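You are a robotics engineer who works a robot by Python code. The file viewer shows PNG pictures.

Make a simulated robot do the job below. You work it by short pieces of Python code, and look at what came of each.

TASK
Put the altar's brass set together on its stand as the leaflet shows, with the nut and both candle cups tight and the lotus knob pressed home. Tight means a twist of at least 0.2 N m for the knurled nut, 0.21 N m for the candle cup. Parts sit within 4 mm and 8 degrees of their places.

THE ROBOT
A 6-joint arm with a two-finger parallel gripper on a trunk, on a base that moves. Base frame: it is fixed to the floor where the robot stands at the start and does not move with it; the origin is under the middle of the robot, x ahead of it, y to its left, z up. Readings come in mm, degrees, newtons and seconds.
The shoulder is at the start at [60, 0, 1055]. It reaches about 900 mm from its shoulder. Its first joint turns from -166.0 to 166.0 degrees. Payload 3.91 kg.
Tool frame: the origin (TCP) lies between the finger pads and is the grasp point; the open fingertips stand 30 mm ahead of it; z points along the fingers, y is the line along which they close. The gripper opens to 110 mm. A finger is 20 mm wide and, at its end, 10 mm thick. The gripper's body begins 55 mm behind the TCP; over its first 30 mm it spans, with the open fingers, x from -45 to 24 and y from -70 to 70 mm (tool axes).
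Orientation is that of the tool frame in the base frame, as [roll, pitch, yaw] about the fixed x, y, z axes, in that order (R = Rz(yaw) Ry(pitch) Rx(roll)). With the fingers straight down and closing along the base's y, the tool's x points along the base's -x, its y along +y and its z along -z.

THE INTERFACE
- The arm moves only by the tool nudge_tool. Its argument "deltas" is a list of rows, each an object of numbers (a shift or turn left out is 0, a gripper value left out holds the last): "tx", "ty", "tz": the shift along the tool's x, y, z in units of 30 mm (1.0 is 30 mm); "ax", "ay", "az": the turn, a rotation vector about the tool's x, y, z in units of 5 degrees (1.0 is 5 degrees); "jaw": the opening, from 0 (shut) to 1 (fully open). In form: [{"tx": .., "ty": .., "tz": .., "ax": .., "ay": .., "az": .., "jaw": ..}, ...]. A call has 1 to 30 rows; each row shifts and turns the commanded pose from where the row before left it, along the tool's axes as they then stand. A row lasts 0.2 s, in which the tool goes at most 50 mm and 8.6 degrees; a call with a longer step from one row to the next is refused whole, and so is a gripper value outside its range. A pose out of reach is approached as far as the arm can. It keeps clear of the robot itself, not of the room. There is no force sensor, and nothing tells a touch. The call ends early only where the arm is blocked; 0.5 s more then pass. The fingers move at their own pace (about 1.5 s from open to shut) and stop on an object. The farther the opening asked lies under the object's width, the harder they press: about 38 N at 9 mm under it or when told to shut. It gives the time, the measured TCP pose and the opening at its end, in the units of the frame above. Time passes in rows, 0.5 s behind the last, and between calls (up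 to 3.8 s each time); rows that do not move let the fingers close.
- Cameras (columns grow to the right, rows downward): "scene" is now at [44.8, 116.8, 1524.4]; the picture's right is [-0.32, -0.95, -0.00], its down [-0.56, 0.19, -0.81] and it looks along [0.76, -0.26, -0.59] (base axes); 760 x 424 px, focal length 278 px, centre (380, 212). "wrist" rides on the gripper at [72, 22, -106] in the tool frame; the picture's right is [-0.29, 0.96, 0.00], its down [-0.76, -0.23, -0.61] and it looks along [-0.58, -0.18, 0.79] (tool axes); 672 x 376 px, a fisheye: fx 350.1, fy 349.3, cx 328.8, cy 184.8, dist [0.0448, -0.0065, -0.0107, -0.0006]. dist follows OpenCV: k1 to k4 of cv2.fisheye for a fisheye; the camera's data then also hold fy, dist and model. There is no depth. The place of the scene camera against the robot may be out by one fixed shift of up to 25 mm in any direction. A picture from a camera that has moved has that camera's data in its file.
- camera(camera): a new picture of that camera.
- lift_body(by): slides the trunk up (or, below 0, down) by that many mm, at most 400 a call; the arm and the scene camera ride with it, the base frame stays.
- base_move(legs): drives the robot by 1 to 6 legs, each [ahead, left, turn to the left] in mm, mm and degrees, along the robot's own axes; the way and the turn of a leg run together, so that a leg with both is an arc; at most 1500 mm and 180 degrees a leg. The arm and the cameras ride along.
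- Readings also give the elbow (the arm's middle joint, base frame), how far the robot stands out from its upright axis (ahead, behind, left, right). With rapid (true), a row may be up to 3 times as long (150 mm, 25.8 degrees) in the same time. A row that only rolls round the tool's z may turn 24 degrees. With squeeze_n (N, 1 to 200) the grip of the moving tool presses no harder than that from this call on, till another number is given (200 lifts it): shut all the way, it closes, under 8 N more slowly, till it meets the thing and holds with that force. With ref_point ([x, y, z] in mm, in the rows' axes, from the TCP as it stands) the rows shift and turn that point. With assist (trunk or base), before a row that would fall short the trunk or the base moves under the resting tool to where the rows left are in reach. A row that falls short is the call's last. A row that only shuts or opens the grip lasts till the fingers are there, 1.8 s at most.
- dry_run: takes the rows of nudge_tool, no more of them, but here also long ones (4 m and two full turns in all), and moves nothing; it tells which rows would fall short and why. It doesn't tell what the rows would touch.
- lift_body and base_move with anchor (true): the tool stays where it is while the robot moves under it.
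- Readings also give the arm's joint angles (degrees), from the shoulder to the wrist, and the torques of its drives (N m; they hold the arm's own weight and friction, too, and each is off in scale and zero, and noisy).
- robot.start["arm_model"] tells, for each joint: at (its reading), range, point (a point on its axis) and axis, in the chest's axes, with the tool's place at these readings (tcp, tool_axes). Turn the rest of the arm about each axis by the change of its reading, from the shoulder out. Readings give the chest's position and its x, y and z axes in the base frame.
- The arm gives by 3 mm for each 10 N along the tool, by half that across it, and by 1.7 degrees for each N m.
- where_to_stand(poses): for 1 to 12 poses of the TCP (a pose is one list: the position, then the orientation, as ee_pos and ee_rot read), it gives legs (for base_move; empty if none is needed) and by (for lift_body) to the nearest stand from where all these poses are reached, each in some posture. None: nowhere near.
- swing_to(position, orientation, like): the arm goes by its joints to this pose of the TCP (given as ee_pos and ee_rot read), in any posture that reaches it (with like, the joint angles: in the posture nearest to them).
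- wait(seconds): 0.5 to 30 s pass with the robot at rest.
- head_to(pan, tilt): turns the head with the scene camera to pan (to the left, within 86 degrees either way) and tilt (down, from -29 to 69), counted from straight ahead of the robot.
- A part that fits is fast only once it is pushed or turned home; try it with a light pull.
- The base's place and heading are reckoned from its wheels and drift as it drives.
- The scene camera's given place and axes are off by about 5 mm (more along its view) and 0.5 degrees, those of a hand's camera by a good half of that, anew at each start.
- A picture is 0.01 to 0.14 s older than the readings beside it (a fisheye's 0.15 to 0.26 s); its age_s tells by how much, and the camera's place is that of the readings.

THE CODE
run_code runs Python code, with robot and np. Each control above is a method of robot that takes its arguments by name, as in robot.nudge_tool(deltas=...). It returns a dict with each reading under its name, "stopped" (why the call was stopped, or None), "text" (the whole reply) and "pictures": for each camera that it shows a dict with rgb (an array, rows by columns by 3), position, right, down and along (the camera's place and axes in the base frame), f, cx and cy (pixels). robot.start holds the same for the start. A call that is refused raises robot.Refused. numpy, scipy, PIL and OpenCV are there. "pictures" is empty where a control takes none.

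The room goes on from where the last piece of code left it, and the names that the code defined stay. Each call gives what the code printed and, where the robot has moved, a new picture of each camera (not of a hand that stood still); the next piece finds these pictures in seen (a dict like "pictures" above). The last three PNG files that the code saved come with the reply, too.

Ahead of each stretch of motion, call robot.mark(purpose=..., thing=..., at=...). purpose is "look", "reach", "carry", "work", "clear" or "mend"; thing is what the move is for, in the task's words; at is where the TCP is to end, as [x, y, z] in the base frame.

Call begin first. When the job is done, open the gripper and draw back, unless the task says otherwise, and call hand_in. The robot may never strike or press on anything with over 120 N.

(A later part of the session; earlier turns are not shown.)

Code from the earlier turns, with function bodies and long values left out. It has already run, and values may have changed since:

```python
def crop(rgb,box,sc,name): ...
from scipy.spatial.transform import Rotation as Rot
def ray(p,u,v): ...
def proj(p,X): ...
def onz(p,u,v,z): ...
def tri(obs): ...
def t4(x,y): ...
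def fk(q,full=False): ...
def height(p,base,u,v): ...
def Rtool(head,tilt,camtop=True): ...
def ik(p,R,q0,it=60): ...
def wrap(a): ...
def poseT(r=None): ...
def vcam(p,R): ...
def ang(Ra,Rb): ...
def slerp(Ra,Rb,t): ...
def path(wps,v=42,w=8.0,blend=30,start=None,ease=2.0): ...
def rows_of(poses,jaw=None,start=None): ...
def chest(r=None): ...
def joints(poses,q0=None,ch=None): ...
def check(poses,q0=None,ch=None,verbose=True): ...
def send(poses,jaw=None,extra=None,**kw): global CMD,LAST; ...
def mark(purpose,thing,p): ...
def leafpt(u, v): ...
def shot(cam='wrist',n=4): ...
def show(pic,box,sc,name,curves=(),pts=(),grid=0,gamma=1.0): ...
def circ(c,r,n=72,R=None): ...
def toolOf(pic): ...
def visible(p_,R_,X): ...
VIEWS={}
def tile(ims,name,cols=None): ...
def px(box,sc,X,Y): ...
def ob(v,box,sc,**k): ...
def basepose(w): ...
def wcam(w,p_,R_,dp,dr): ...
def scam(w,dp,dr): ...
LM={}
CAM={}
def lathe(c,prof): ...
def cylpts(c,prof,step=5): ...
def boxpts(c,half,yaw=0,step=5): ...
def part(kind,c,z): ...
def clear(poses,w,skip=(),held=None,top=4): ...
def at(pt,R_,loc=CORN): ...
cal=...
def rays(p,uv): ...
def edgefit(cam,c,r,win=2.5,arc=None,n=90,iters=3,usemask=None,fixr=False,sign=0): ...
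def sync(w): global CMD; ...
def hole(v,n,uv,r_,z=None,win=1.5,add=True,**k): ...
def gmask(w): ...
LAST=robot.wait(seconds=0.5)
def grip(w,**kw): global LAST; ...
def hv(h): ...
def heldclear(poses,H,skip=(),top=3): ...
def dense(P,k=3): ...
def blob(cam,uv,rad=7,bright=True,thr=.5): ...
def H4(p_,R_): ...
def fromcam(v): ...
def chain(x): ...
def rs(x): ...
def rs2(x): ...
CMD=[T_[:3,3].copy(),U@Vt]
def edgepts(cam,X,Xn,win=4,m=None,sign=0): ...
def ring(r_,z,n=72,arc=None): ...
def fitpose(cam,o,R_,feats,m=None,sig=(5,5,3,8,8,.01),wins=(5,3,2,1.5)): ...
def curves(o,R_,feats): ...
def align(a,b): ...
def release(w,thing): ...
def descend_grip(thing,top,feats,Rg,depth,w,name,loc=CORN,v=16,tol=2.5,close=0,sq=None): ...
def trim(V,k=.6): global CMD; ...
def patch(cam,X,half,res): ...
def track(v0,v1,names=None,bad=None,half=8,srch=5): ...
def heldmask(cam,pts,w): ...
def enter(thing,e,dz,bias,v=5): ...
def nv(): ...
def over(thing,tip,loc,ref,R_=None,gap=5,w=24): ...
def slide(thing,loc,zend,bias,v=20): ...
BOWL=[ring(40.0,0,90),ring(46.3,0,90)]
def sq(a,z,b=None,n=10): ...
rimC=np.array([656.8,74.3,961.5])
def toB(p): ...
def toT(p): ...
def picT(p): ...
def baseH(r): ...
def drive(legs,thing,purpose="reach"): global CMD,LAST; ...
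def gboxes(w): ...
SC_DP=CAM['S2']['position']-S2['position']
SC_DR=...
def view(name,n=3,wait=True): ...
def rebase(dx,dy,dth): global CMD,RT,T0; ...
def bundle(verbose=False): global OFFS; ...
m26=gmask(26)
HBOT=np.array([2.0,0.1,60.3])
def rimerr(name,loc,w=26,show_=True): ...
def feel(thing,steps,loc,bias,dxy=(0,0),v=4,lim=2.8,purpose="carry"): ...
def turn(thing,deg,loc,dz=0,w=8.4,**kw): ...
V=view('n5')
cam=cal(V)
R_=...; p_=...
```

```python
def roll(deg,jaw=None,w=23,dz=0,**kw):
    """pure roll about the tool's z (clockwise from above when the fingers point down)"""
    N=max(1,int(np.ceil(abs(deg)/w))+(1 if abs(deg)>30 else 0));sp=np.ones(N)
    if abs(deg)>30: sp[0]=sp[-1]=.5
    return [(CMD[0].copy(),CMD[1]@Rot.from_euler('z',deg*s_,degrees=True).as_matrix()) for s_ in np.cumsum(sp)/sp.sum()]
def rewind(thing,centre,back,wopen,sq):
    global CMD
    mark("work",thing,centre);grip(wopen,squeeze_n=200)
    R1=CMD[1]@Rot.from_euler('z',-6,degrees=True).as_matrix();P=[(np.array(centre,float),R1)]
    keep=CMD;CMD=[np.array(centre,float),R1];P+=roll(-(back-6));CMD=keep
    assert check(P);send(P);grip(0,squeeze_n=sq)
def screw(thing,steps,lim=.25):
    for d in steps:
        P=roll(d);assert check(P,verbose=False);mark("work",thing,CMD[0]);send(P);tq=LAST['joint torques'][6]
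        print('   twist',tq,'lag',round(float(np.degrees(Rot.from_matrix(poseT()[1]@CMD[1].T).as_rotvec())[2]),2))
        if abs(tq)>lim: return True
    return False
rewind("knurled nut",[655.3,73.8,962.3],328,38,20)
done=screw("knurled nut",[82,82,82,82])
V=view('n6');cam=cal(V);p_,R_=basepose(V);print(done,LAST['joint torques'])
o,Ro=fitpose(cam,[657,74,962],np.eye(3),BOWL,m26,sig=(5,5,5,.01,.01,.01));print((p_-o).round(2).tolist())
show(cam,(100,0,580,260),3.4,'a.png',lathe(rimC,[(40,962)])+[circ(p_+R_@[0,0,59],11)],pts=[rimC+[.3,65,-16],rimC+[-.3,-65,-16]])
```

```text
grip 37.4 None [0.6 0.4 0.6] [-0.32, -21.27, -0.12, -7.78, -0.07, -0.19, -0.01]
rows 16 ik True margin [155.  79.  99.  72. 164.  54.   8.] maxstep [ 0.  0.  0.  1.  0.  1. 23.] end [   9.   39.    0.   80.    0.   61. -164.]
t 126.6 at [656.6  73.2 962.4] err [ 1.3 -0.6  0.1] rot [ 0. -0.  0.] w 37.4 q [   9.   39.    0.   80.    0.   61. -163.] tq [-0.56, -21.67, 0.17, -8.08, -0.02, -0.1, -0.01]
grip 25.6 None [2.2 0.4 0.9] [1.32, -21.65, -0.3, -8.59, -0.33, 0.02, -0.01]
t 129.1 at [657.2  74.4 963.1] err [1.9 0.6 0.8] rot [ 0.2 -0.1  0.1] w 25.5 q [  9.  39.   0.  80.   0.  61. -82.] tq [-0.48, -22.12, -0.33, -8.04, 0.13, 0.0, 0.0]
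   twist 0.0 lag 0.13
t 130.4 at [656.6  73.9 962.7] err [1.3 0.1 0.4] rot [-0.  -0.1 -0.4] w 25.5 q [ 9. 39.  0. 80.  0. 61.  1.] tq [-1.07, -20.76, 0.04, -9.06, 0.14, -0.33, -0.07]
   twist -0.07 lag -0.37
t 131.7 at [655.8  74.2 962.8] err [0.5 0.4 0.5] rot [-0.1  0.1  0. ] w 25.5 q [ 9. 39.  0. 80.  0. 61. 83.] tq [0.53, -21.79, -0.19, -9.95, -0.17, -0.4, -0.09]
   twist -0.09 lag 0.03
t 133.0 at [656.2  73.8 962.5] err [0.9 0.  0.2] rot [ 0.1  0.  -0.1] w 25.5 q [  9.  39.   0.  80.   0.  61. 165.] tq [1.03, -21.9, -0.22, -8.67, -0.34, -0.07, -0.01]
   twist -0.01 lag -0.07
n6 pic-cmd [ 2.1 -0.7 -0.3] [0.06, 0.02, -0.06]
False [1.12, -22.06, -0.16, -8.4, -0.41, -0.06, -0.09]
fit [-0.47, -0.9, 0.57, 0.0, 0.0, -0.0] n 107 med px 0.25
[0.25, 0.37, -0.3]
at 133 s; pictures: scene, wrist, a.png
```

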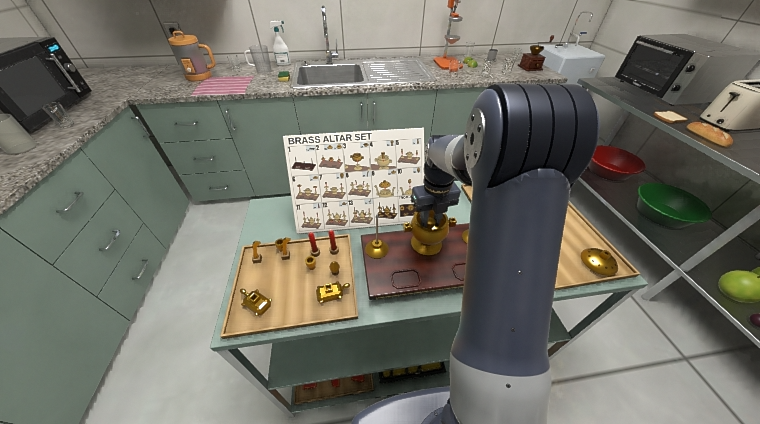

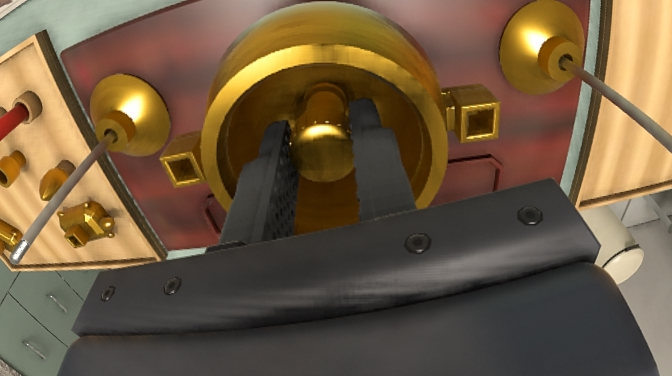

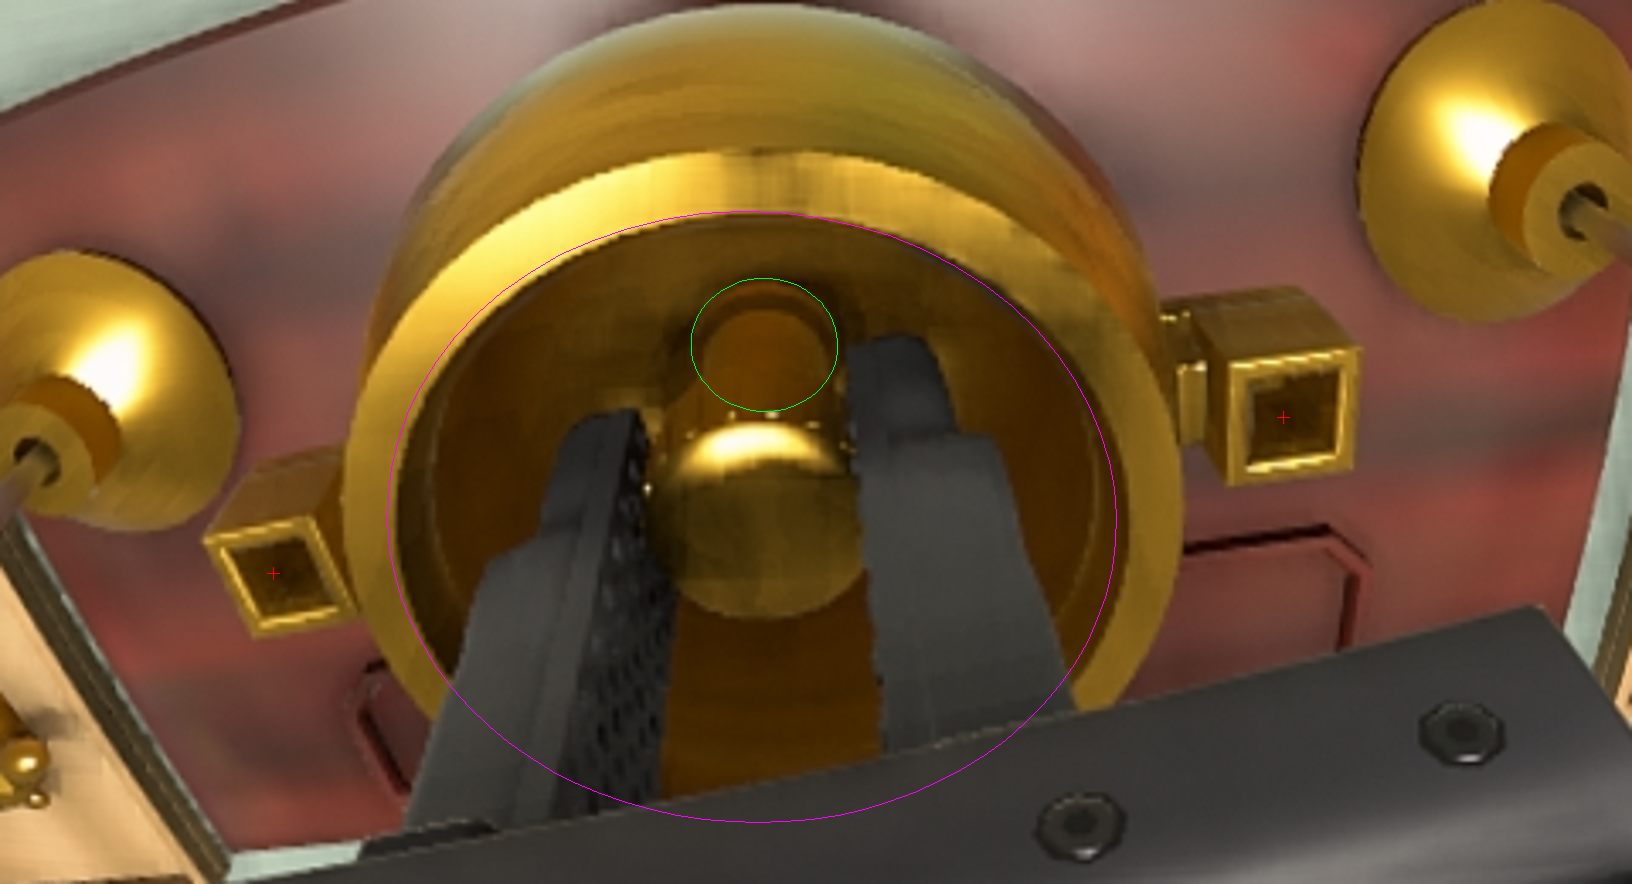

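```python
tq0=np.array(LAST['joint torques']);z0=poseT()[0][2]
t=CMD[0]+[0,0,4.5];mark("work","knurled nut",t);send(path([(t,CMD[1])],v=3,ease=1))
V=view('n7');cam=cal(V);p_,R_=basepose(V);print(np.array(LAST['joint torques'])-tq0)
o,Ro=fitpose(cam,[657,74,962],np.eye(3),BOWL,m26,sig=(5,5,5,.01,.01,.01));print((p_-o).round(2).tolist())
tile([show(cal(VIEWS[v]),(270,60,380,200),5.5,None,gamma=.6) for v in ('n5','n6','n7')],'a.png')
```

```text
t 134.2 at [656.2  73.9 962.6] err [ 0.9  0.1 -4.2] rot [0.1 0.1 0.2] w 25.5 q [  9.  39.   0.  80.   0.  61. 164.] tq [1.44, -28.64, -0.45, -13.19, -0.42, -0.03, -0.05]
n7 pic-cmd [ 1.2  0.1 -4.7] [0.16, 0.17, 0.13]
[ 0.2 -6.7 -0.1 -4.4  0.   0.   0. ]
fit [-0.98, -0.48, 0.61, 0.0, 0.0, -0.0] n 106 med px 0.25
[0.33, 0.35, -0.28]
at 135 s; pictures: scene, wrist, a.png
```

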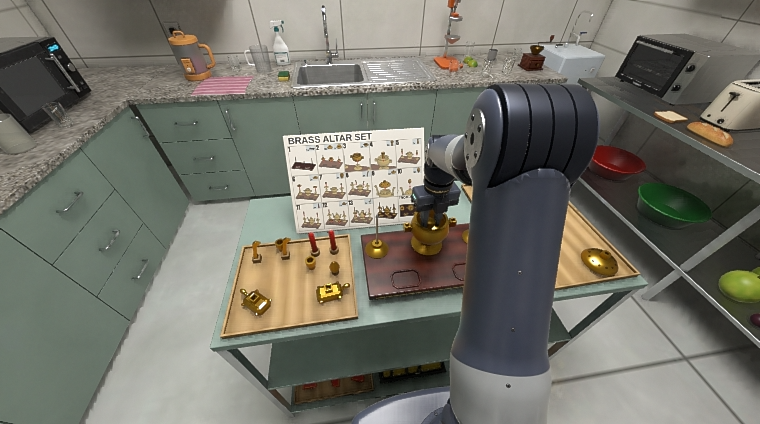

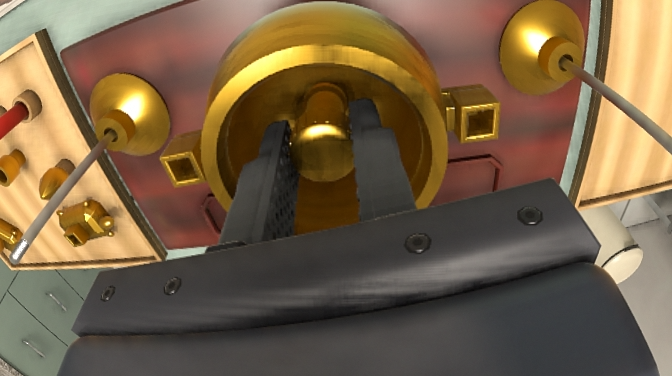

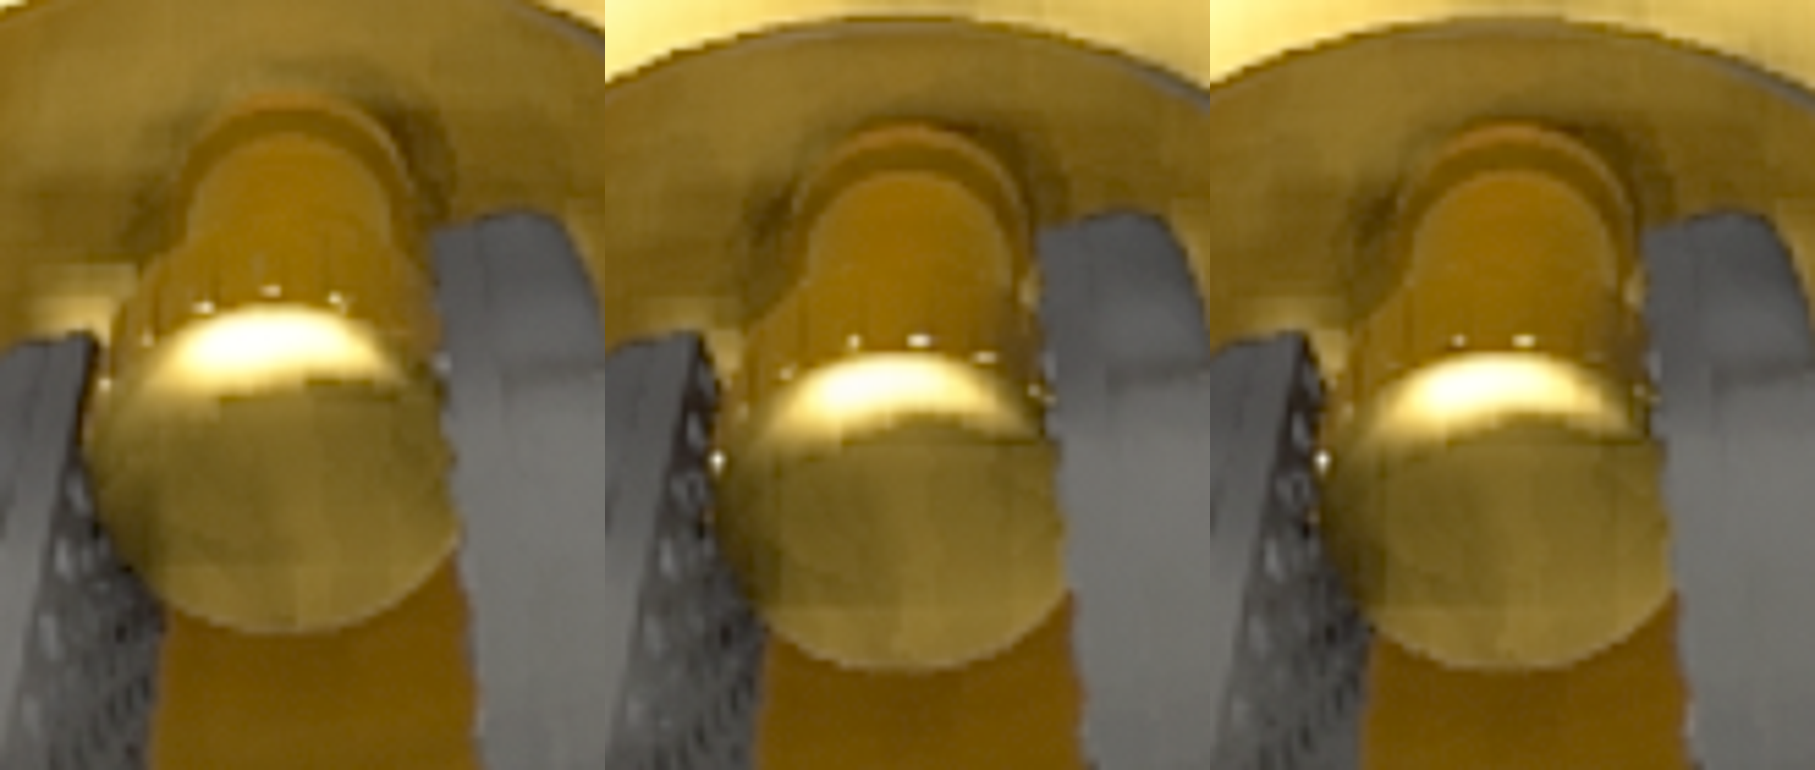

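```python
t=CMD[0]+[0,0,-5.2];mark("work","knurled nut",t);send([(t,CMD[1])])
rewind("knurled nut",CMD[0]+[.3,0,0],328,38,20)
done=screw("knurled nut",[82,82,82,82],lim=.22)
V=view('n8');cam=cal(V);p_,R_=basepose(V);print(done,LAST['joint torques'])
o,Ro=fitpose(cam,[657,74,962],np.eye(3),BOWL,m26,sig=(5,5,5,.01,.01,.01));print((p_-o).round(2).tolist())
show(cam,(100,0,580,260),3.4,'a.png',lathe(rimC,[(40,962)])+[circ(p_+R_@[0,0,59],11)],pts=[rimC+[.3,65,-16],rimC+[-.3,-65,-16]])
```

```text
t 135.3 at [656.2  73.9 962.6] err [0.9 0.1 1. ] rot [0.1 0.1 0.2] w 25.5 q [  9.  39.   0.  79.   0.  61. 164.] tq [1.34, -21.15, -0.11, -9.57, -0.39, -0.4, -0.01]
grip 37.4 None [2.2 0.1 0.5] [-0.77, -21.68, -0.14, -8.08, 0.01, -0.07, 0.02]
rows 16 ik True margin [155.  79.  99.  72. 164.  54.   9.] maxstep [ 0.  0.  0.  0.  0.  0. 23.] end [   9.   39.    0.   80.    0.   61. -163.]
t 139.7 at [656.6  74.  961.6] err [1.  0.2 0. ] rot [-0.4  0.2  0.1] w 37.4 q [   9.   39.    0.   80.   -0.   61. -163.] tq [-0.51, -21.65, 0.08, -7.7, -0.03, -0.12, -0.02]
grip 25.7 None [1.2 0.4 0.3] [1.04, -19.36, -0.1, -7.2, -0.2, 0.05, -0.1]
t 142.2 at [656.4  74.  961.6] err [0.8 0.2 0. ] rot [-0.2  0.1 -0.1] w 25.7 q [  9.  39.   0.  80.  -0.  61. -81.] tq [-1.3, -20.37, 0.11, -8.72, 0.22, -0.37, -0.03]
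   twist -0.03 lag -0.07
t 143.5 at [656.6  74.5 960.7] err [ 1.   0.7 -0.9] rot [-0.1  0.1 -0.1] w 25.8 q [ 9. 39.  0. 80. -0. 61.  1.] tq [-0.78, -22.37, -0.02, -10.08, 0.29, -0.57, 0.02]
   twist 0.02 lag -0.07
t 144.8 at [657.   74.8 960.5] err [ 1.4  1.  -1.1] rot [ 0.   0.1 -0.3] w 25.8 q [ 9. 39.  0. 80.  0. 61. 83.] tq [0.85, -22.68, -0.2, -9.52, -0.26, -0.67, -0.02]
   twist -0.02 lag -0.27
t 146.1 at [656.6  75.  962. ] err [1.  1.2 0.4] rot [ 0.  -0.1  0. ] w 25.8 q [  9.  39.   0.  80.   0.  61. 165.] tq [-0.26, -21.61, -0.4, -8.6, 0.28, -0.08, 0.04]
   twist 0.04 lag 0.03
n8 pic-cmd [ 0.8  0.3 -0.2] [-0.02, -0.09, 0.05]
False [-0.97, -22.02, -0.13, -8.1, 0.15, -0.11, -0.12]
fit [-0.74, 0.09, 1.08, 0.0, -0.0, -0.0] n 107 med px 0.24
[0.24, 0.42, -1.39]
at 147 s; pictures: scene, wrist, a.png
```

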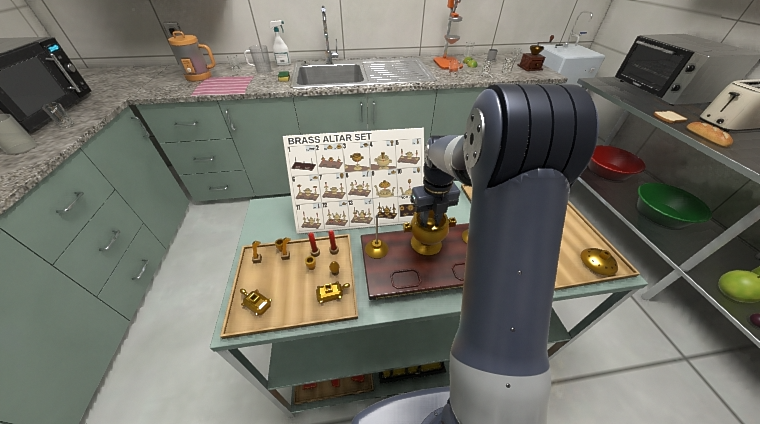

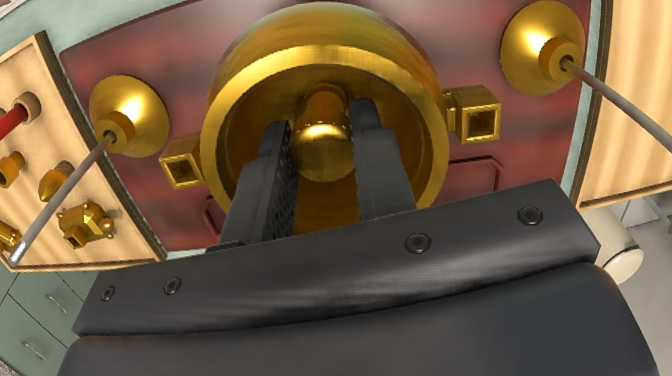

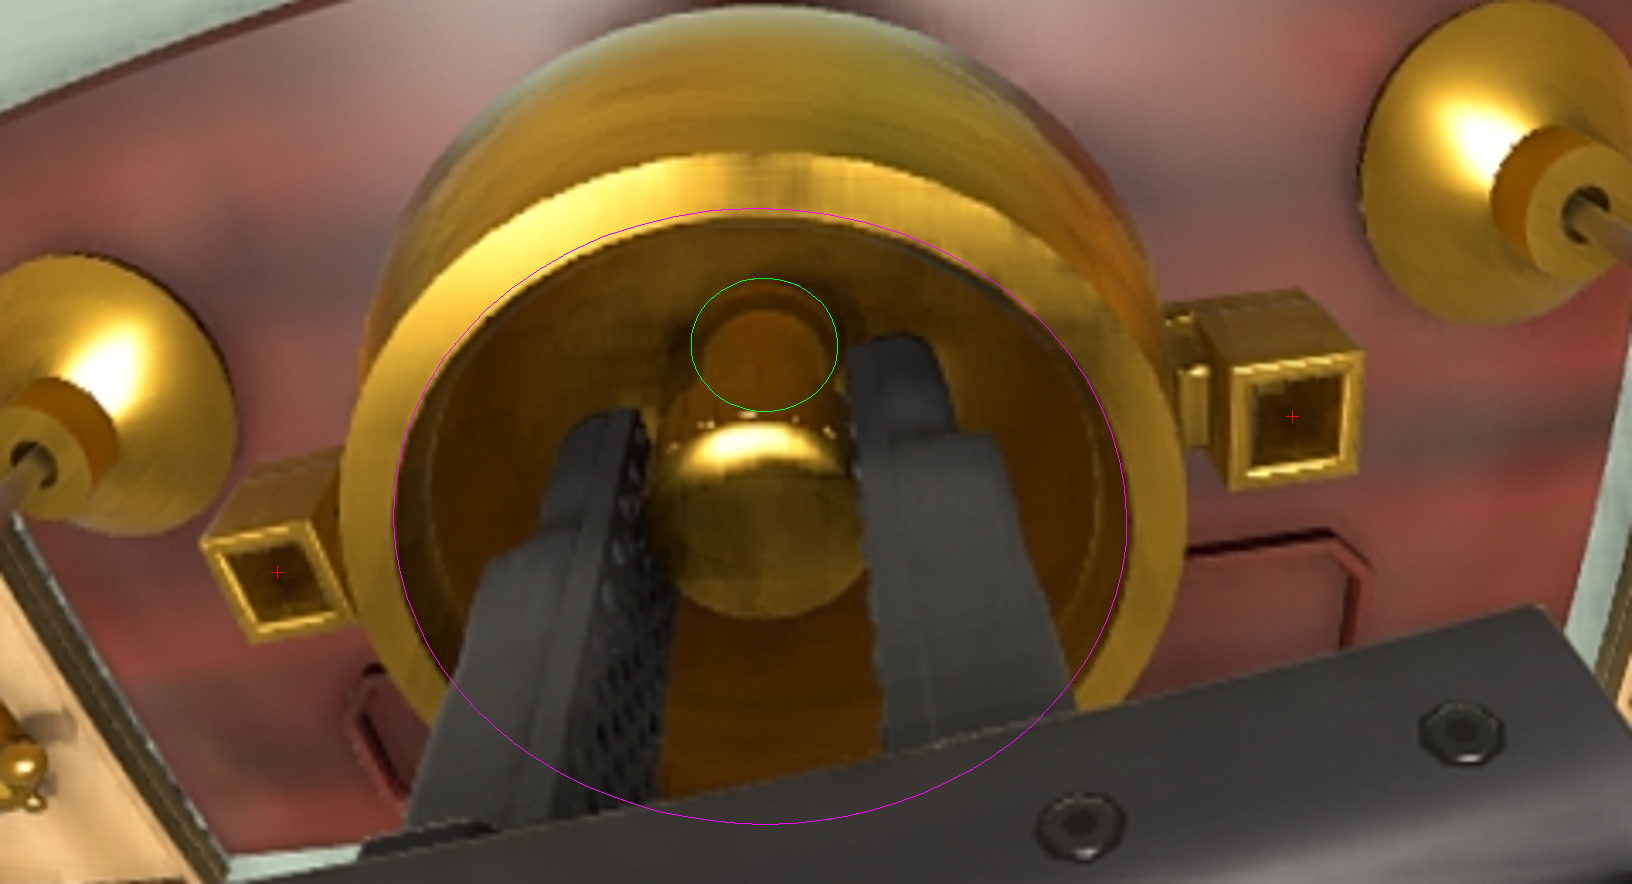

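```python
def stroke(thing,wopen,sq,steps=(82,82,82,82),lim=.22,dz=.9,back=328):
    rewind(thing,CMD[0]+[0,0,-dz],back,wopen,sq);return screw(thing,steps,lim)
for k in range(2):
    done=stroke("knurled nut",38,20)
    V=view(nv());cam=cal(V);p_,R_=basepose(V);print(done,LAST['joint torques'])
    o,Ro=fitpose(cam,[657,74,962],np.eye(3),BOWL,m26,sig=(5,5,5,.01,.01,.01));print((p_-o).round(2).tolist())
    if done: break
show(cam,(100,0,580,260),3.4,'a.png',lathe(rimC,[(40,962)])+[circ(p_+R_@[0,0,59],11)],pts=[rimC+[.3,65,-16],rimC+[-.3,-65,-16]])
```

```text
grip 37.5 None [1.4 0.7 0.1] [0.46, -20.74, -0.17, -8.36, 0.02, -0.09, -0.04]
rows 16 ik True margin [155.  79.  99.  72. 164.  54.   9.] maxstep [ 0.  0.  0.  1.  0.  0. 23.] end [   9.   39.    0.   80.    0.   61. -163.]
t 151.2 at [657.3  73.6 960.3] err [ 1.7 -0.2 -0.4] rot [-0.4 -0.3  0.2] w 37.5 q [   9.   39.    0.   80.   -0.   60. -163.] tq [-0.74, -21.48, -0.05, -8.13, -0.02, -0.16, 0.0]
grip 26.1 None [ 2.  -0.4  0.7] [-0.36, -20.39, 0.04, -7.01, 0.31, -0.08, -0.06]
t 154.0 at [657.2  73.3 961.2] err [ 1.6 -0.5  0.5] rot [-0.2  0.1 -0.2] w 26.1 q [  9.  39.   0.  80.  -0.  61. -81.] tq [-0.87, -21.99, -0.16, -9.34, 0.19, -0.51, -0.06]
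   twist -0.06 lag -0.17
t 155.3 at [657.   73.6 960.9] err [ 1.4 -0.2  0.2] rot [-0.1  0.  -0.1] w 26.1 q [ 9. 39.  0. 80. -0. 61.  1.] tq [0.95, -23.96, -0.17, -10.81, -0.22, -0.5, -0.05]
   twist -0.05 lag -0.07
t 156.6 at [657.4  74.6 960.8] err [1.8 0.8 0.1] rot [ 0.   0.1 -0.2] w 26.1 q [ 9. 39.  0. 80. -0. 61. 83.] tq [0.99, -23.94, 0.11, -9.32, -0.24, -0.09, -0.03]
   twist -0.03 lag -0.17
t 158.0 at [657.7  74.3 960.6] err [ 2.1  0.5 -0.1] rot [-0.1 -0.1 -0.2] w 26.0 q [  9.  39.   0.  80.  -0.  61. 165.] tq [1.09, -21.88, -0.14, -8.93, -0.1, 0.01, -0.1]
   twist -0.1 lag -0.17
v2 pic-cmd [ 1.1 -0.5 -0.5] [-0.11, -0.13, 0.06]
False [0.54, -21.76, -0.23, -8.57, -0.35, 0.08, 0.01]
fit [0.02, -0.64, 0.66, 0.0, -0.0, -0.0] n 107 med px 0.28
[0.16, 0.44, -2.26]
grip 37.9 None [ 1.  -1.   0.1] [-0.11, -21.66, 0.1, -7.56, 0.01, -0.11, -0.02]
rows 16 ik True margin [155.  79.  99.  72. 164.  54.   9.] maxstep [ 0.  0.  0.  0.  0.  0. 23.] end [   9.   39.    0.   80.    0.   61. -163.]
t 162.8 at [656.2  73.7 959.9] err [ 0.6 -0.1  0.1] rot [-0.1 -0.3  0.3] w 37.9 q [   9.   39.    0.   80.   -0.   60. -164.] tq [-0.49, -21.68, -0.05, -7.99, -0.01, -0.16, 0.06]
grip 26.1 None [1.3 0.4 0. ] [1.33, -21.77, -0.24, -7.91, -0.26, -0.14, -0.05]
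t 165.9 at [656.6  74.1 959.6] err [ 1.   0.3 -0.2] rot [-0.1 -0.2 -0.2] w 25.8 q [  9.  39.   0.  80.  -0.  61. -81.] tq [-3.27, -25.83, -0.13, -10.56, 0.7, 0.1, -0.02]
   twist -0.02 lag -0.17
t 167.3 at [657.3  74.3 959.6] err [ 1.7  0.5 -0.2] rot [-0.1 -0.4  0.4] w 26.3 q [ 9. 39.  0. 80. -0. 60.  0.] tq [-1.35, -23.71, -0.17, -8.66, 0.34, 0.06, 0.22]
   twist 0.22 lag 0.43
t 169.2 at [656.2  74.5 961. ] err [0.6 0.7 1.2] rot [-0.1 -0.1  0.3] w 26.1 q [ 9. 39.  0. 80.  0. 61. 82.] tq [1.61, -19.66, -0.48, -7.6, -0.13, -0.16, 0.06]
   twist 0.06 lag 0.33
t 170.7 at [656.5  74.2 961.3] err [0.9 0.4 1.5] rot [-0.1 -0.3  0.6] w 25.9 q [  9.  39.   0.  80.  -0.  61. 164.] tq [-0.18, -19.16, 0.23, -7.37, 0.4, 0.06, 0.3]
   twist 0.3 lag 0.63
v3 pic-cmd [ 0.3 -0.   2.2] [-0.12, -0.08, 0.53]
True [-0.78, -19.74, -0.34, -6.8, 0.36, -0.01, 0.21]
fit [-0.73, -0.46, 0.95, 0.0, 0.0, -0.0] n 107 med px 0.29
[-0.11, 0.43, -1.32]
at 171 s; pictures: scene, wrist, a.png
```

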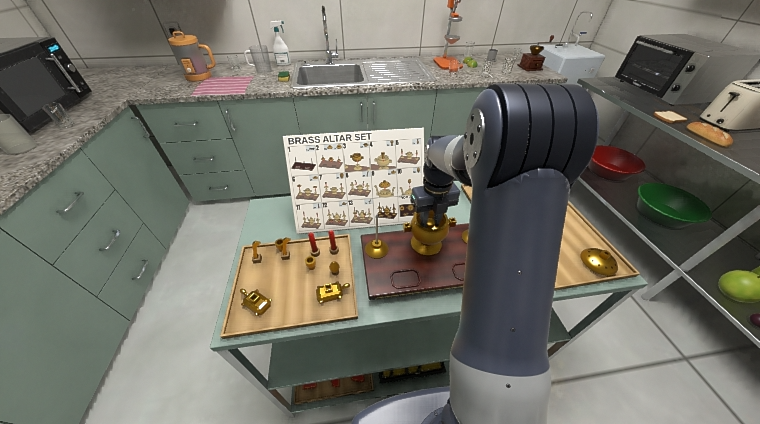

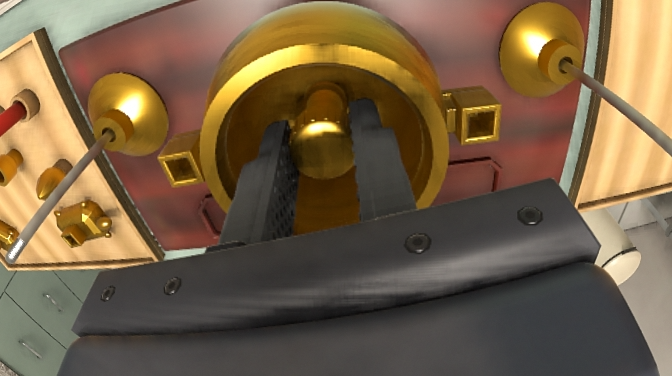

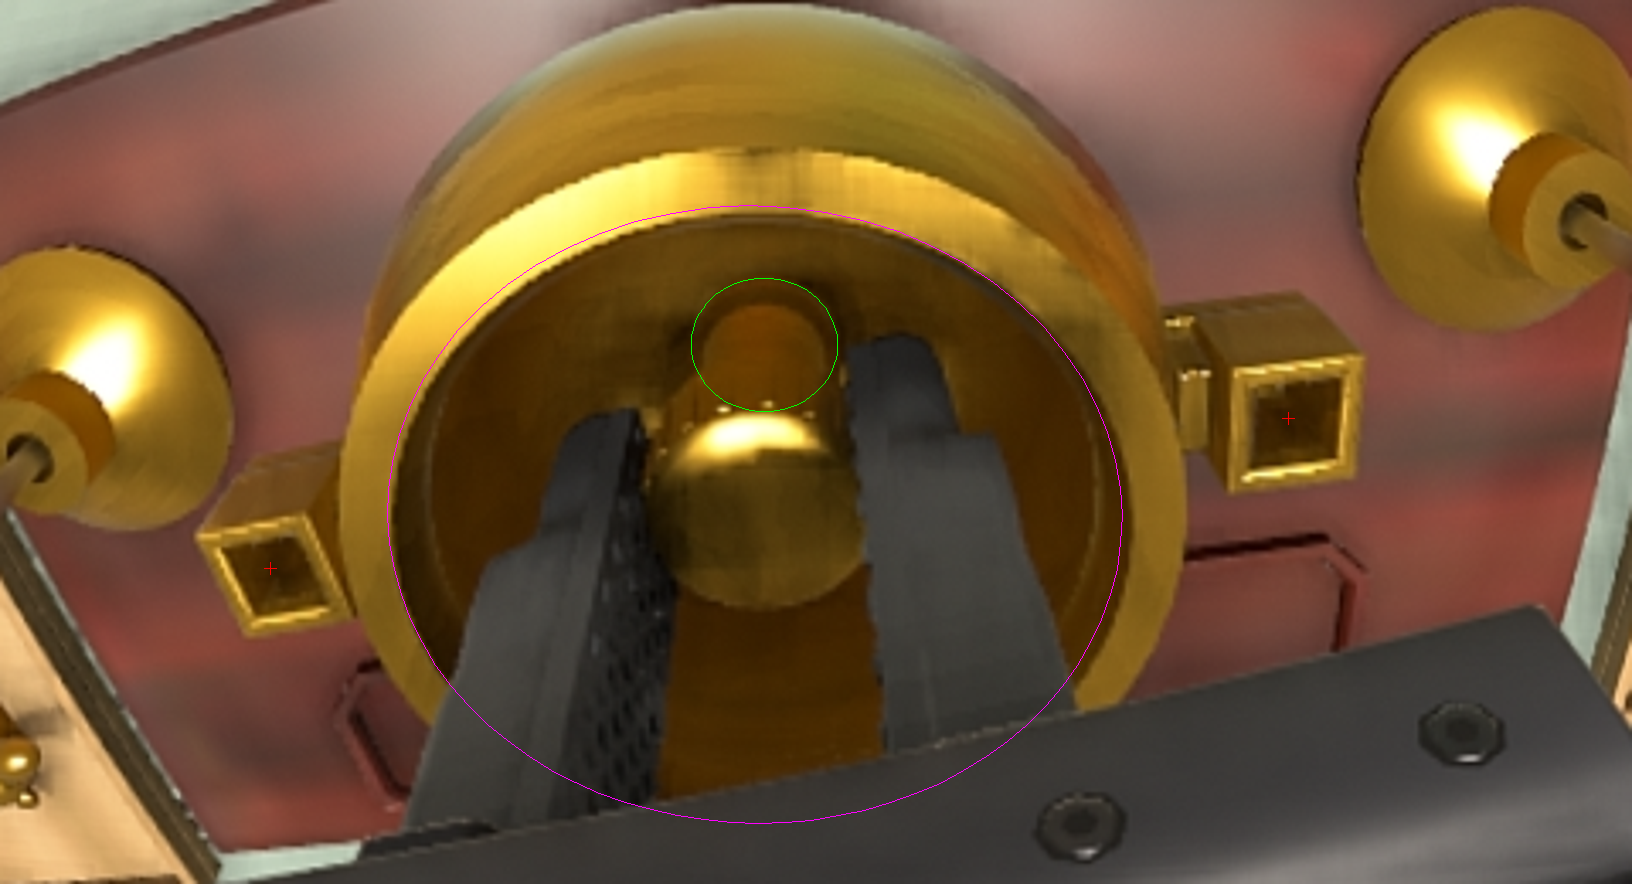

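```python
mark("work","knurled nut",CMD[0]);grip(0,squeeze_n=32)
for i in range(2):
    send(roll(3));print(LAST['joint torques'][6],np.degrees(Rot.from_matrix(poseT()[1]@CMD[1].T).as_rotvec())[2])
```

```text
grip 25.5 None [0.9 0.4 1.5] [-0.83, -20.15, -0.34, -6.74, 0.39, -0.02, 0.25]
t 172.1 at [656.5  74.2 961.3] err [0.9 0.4 1.5] rot [-0.1 -0.1  1.1] w 25.5 q [  9.  39.   0.  80.  -0.  61. 167.] tq [-0.96, -21.11, 0.24, -7.87, 0.31, 0.08, 0.4]
0.4 1.1286281173531423
t 172.6 at [656.5  74.2 961.3] err [0.9 0.4 1.5] rot [-0.1 -0.   1.1] w 25.5 q [  9.  39.   0.  80.  -0.  61. 170.] tq [-0.56, -21.62, 0.01, -9.39, 0.66, -0.32, 0.43]
0.43 1.1287156703413186
at 173 s; pictures: scene, wrist
```

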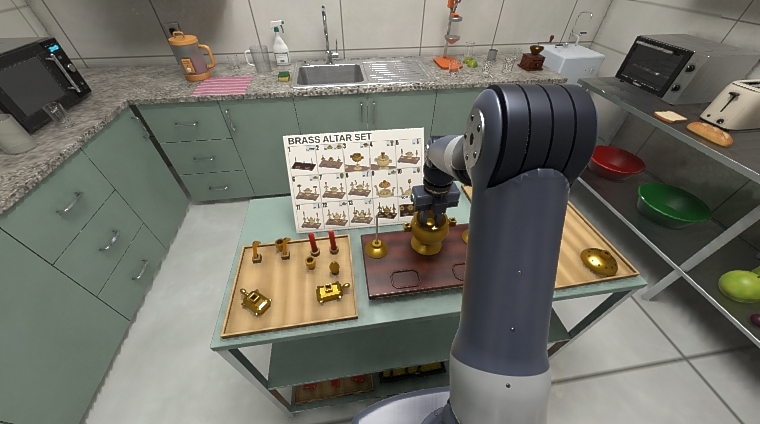

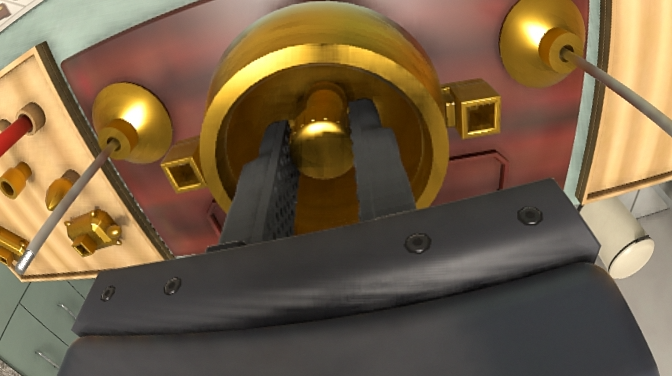

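```python
cK=CAM['K'];s1=LM['stem1'];s2=LM['stem2']
prs=[(12,908.8),(12,905),(8,893),(14.5,858),(9.5,838),(9.5,828)]
show(cK,(0,0,340,200),5.6,'a.png',lathe(s2,prs)+lathe(s1,prs),grid=20)
cL=cal(VIEWS['L']);show(cL,(0,0,340,200),5.6,'b.png',lathe(s2,prs),grid=20)
S5=scam(shot('scene'),SC_DP,SC_DR)
show(CAM['S2'],(420,145,530,205),16,'c.png',lathe(s2,prs)+lathe(s1,prs),grid=10)
```

```text
at 173 s; pictures: a.png, b.png, c.png
```

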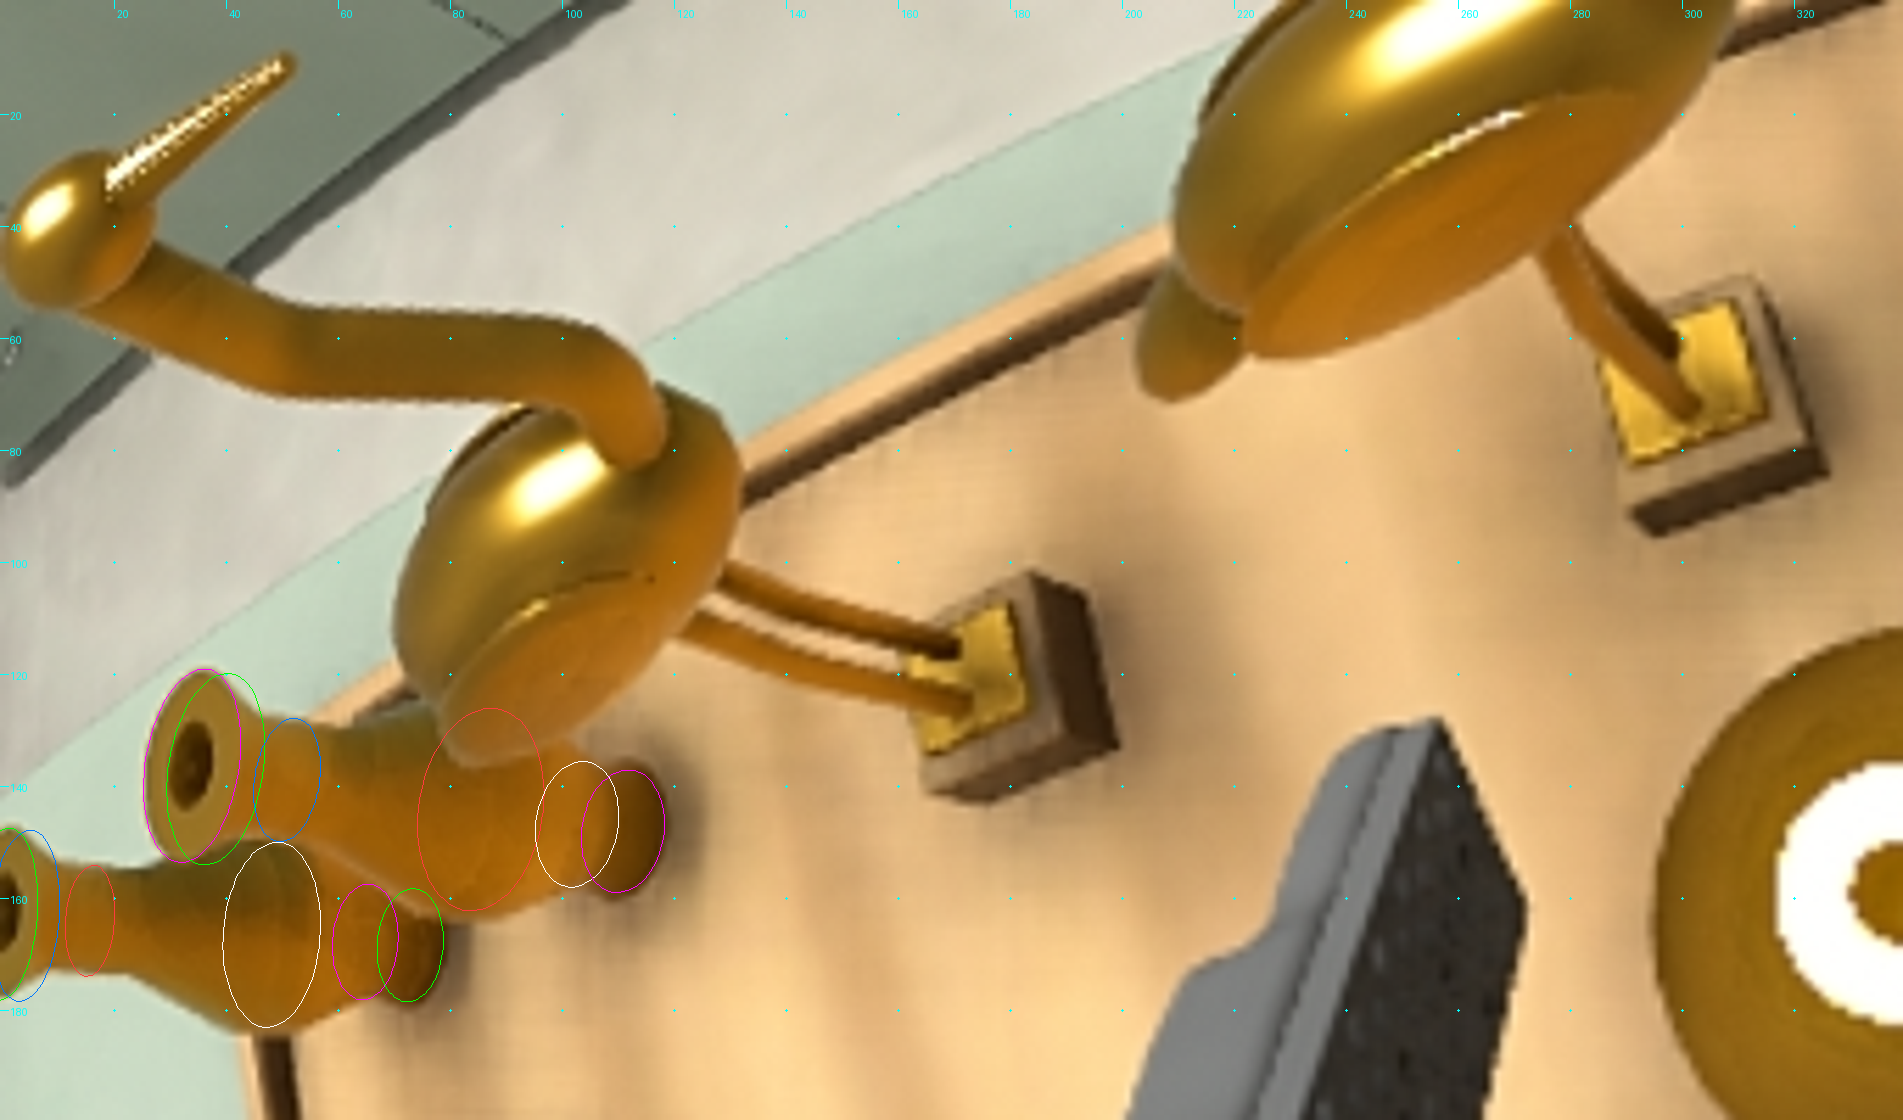

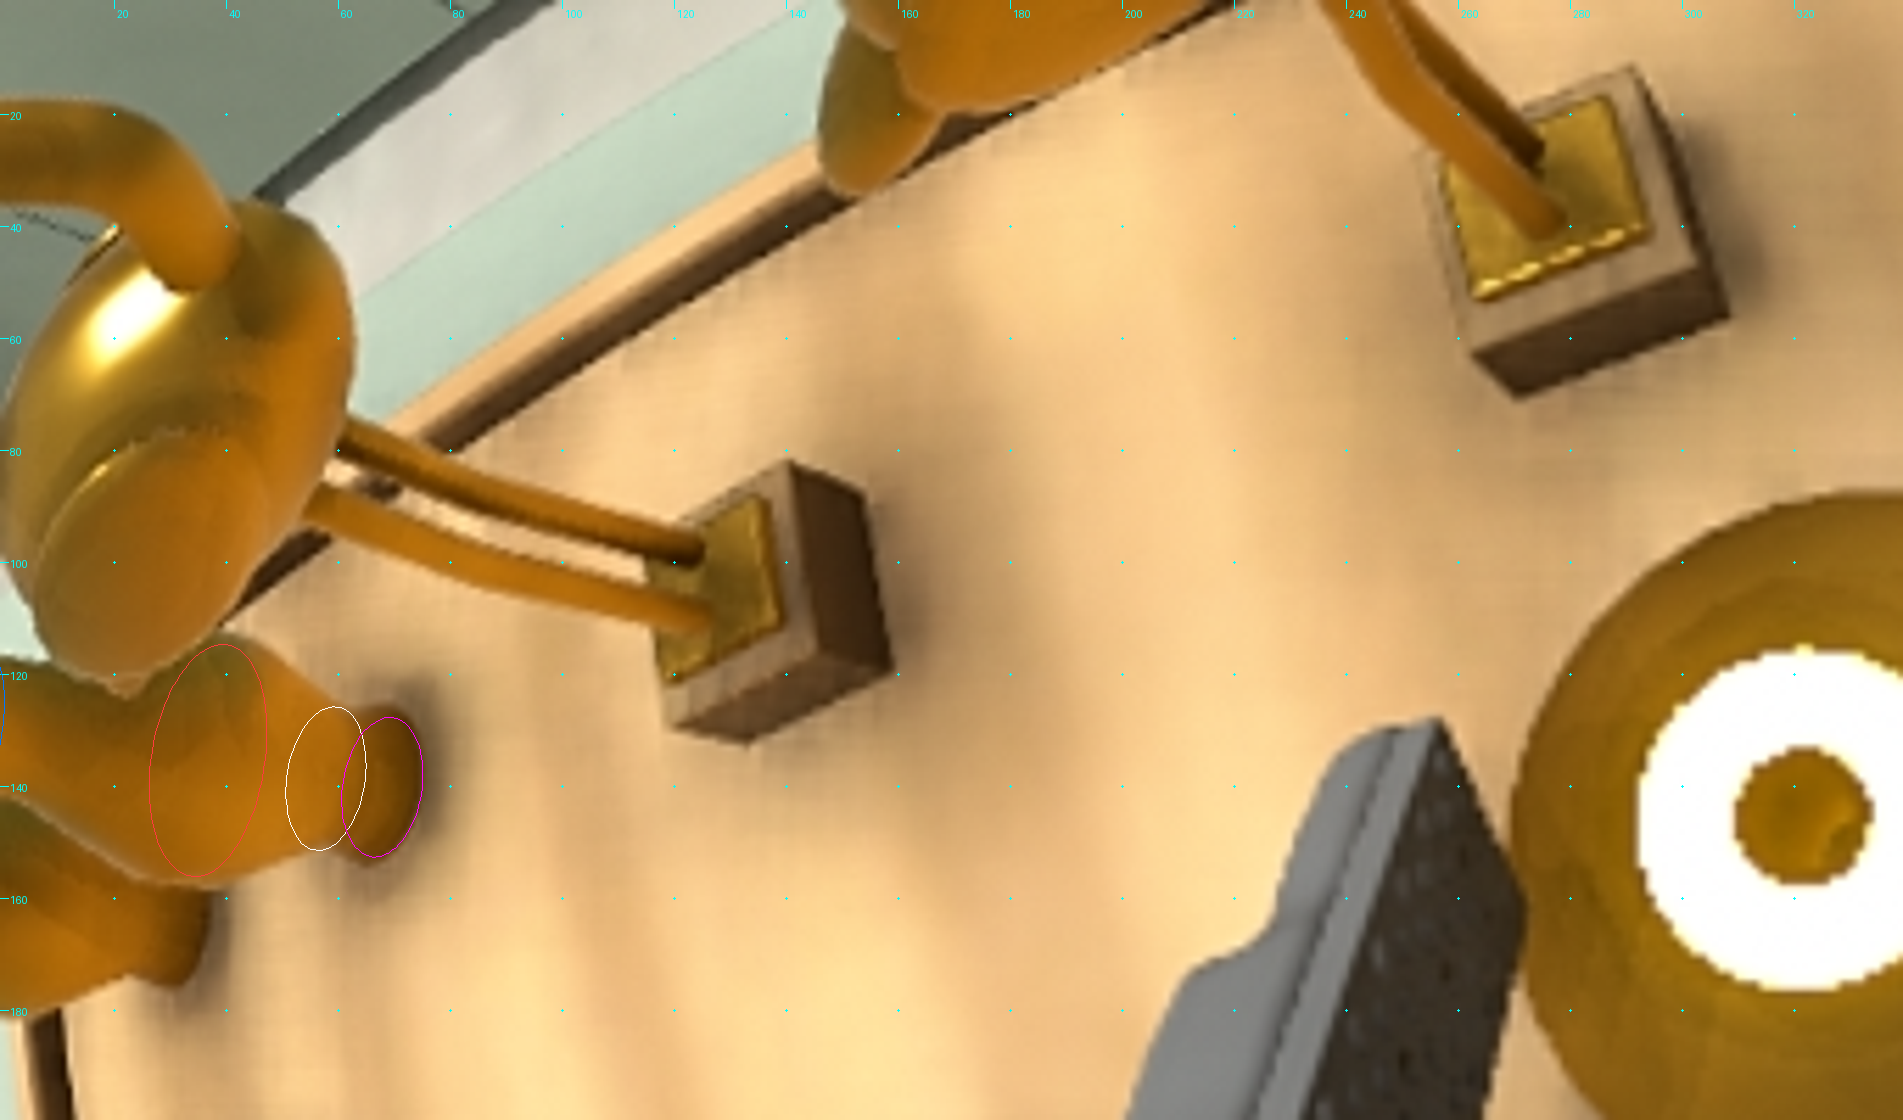

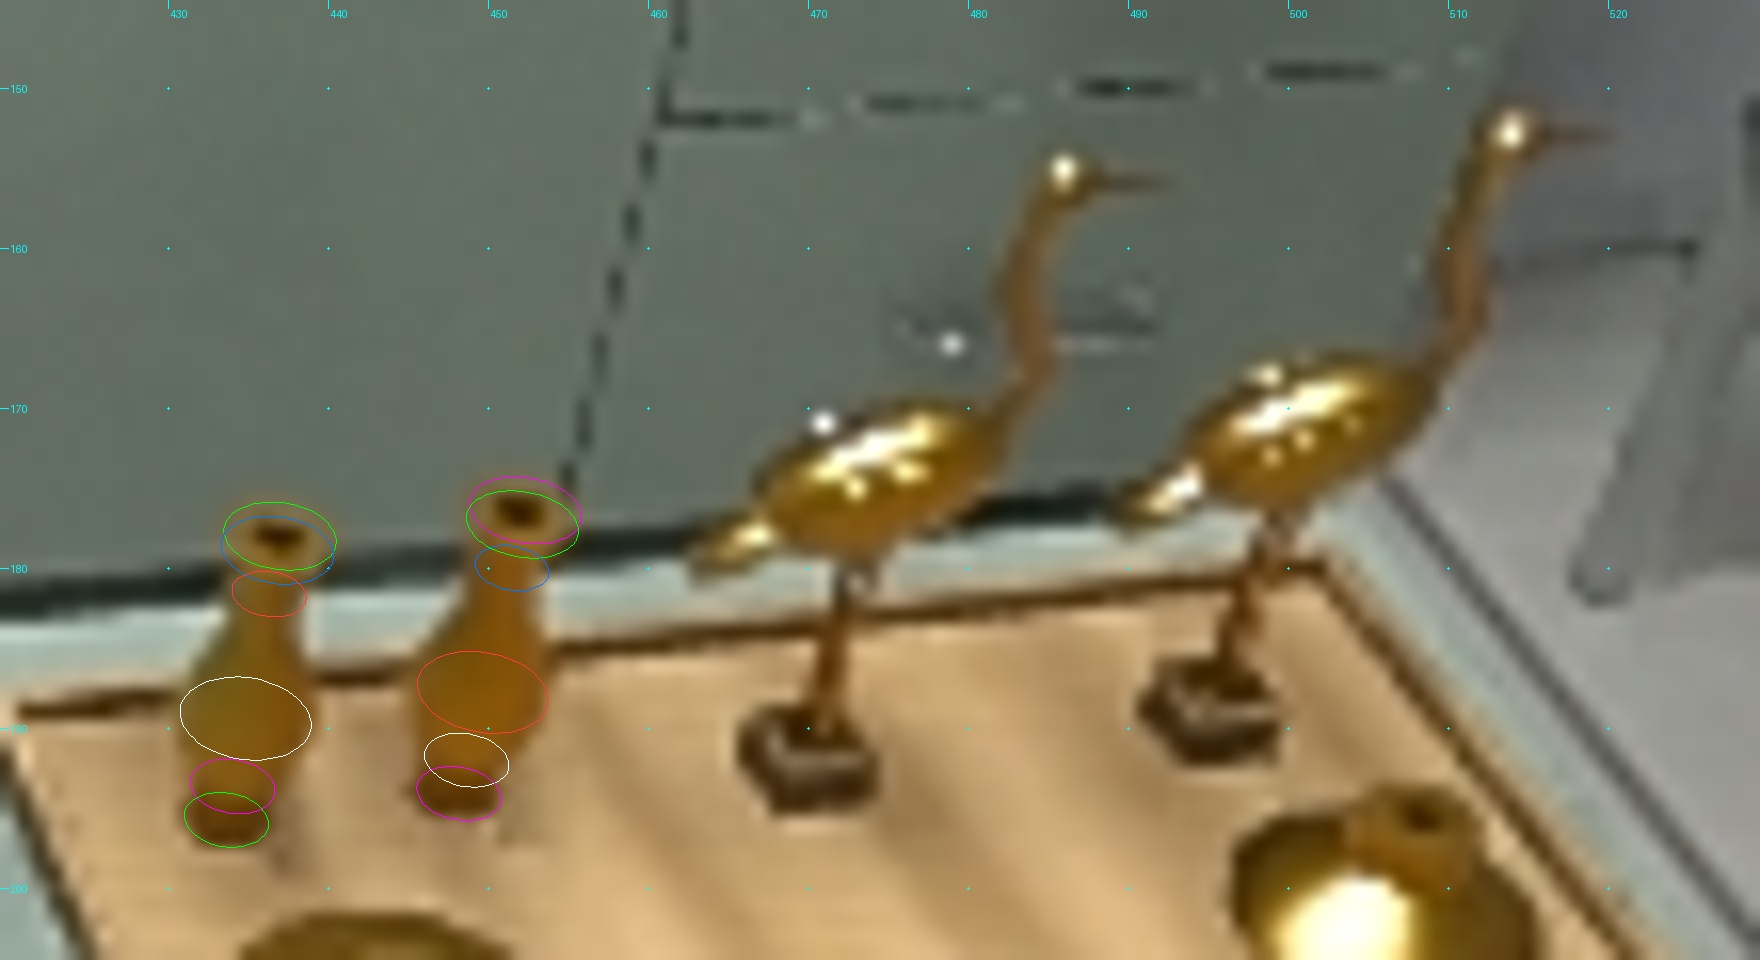

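```python
def onx(cam,u,v,x): o_,d_=ray(cam,u,v);return o_+d_*(x-o_[0])/d_[0]
f16=lambda X,Y:px((420,145),16,X,Y);f56=lambda X,Y:px((0,0),5.6,X,Y)
c1,e=tri([(cK,*f56(968,676)),(cL,*f56(712,586)),(CAM['S2'],*f16(820,737))]);c2,e2=tri([(cK,*f56(1683,382)),(cL,*f56(1543,196)),(CAM['S2'],*f16(1228,686))]);print(c1,e,c2,e2)
for nm,XY in dict(tail=(693,572),rump=(765,520),body=(880,478),back=(880,410),chest=(1000,430),neck1=(1035,370),neck2=(1018,290),head=(1062,178),beak=(1168,184)).items(): print(nm,onx(CAM['S2'],*f16(*XY),c1[0])-c1)
print('head',tri([(cK,*f56(78,230)),(CAM['S2'],*f16(1062,178))]),'tail2',tri([(cK,*f56(1172,385)),(cL,*f56(858,175)),(CAM['S2'],*f16(1125,520))]))
```

```text
[ 881.1 -325.   843.2] [0.4 1.  1.4] [ 883.2 -425.5  843.2] [0.1 0.5 0.4]
tail [ 0.  41.3 50.4]
rump [ 0.  27.7 63.1]
body [ 0.   3.6 71.7]
back [ 0.   8.3 90.2]
chest [  0.  -21.1  81.9]
neck1 [  0.  -24.8  97.2]
neck2 [  0.  -14.9 118.5]
head [  0.  -16.8 145.7]
beak [  0.  -41.1 142. ]
head (array([ 883.1, -343.4,  986.4]), array([0.8, 0.8])) tail2 (array([ 881. , -385. ,  894.3]), array([1.5, 0.6, 2.1]))
at 173 s; pictures: none, as the robot has not moved
```

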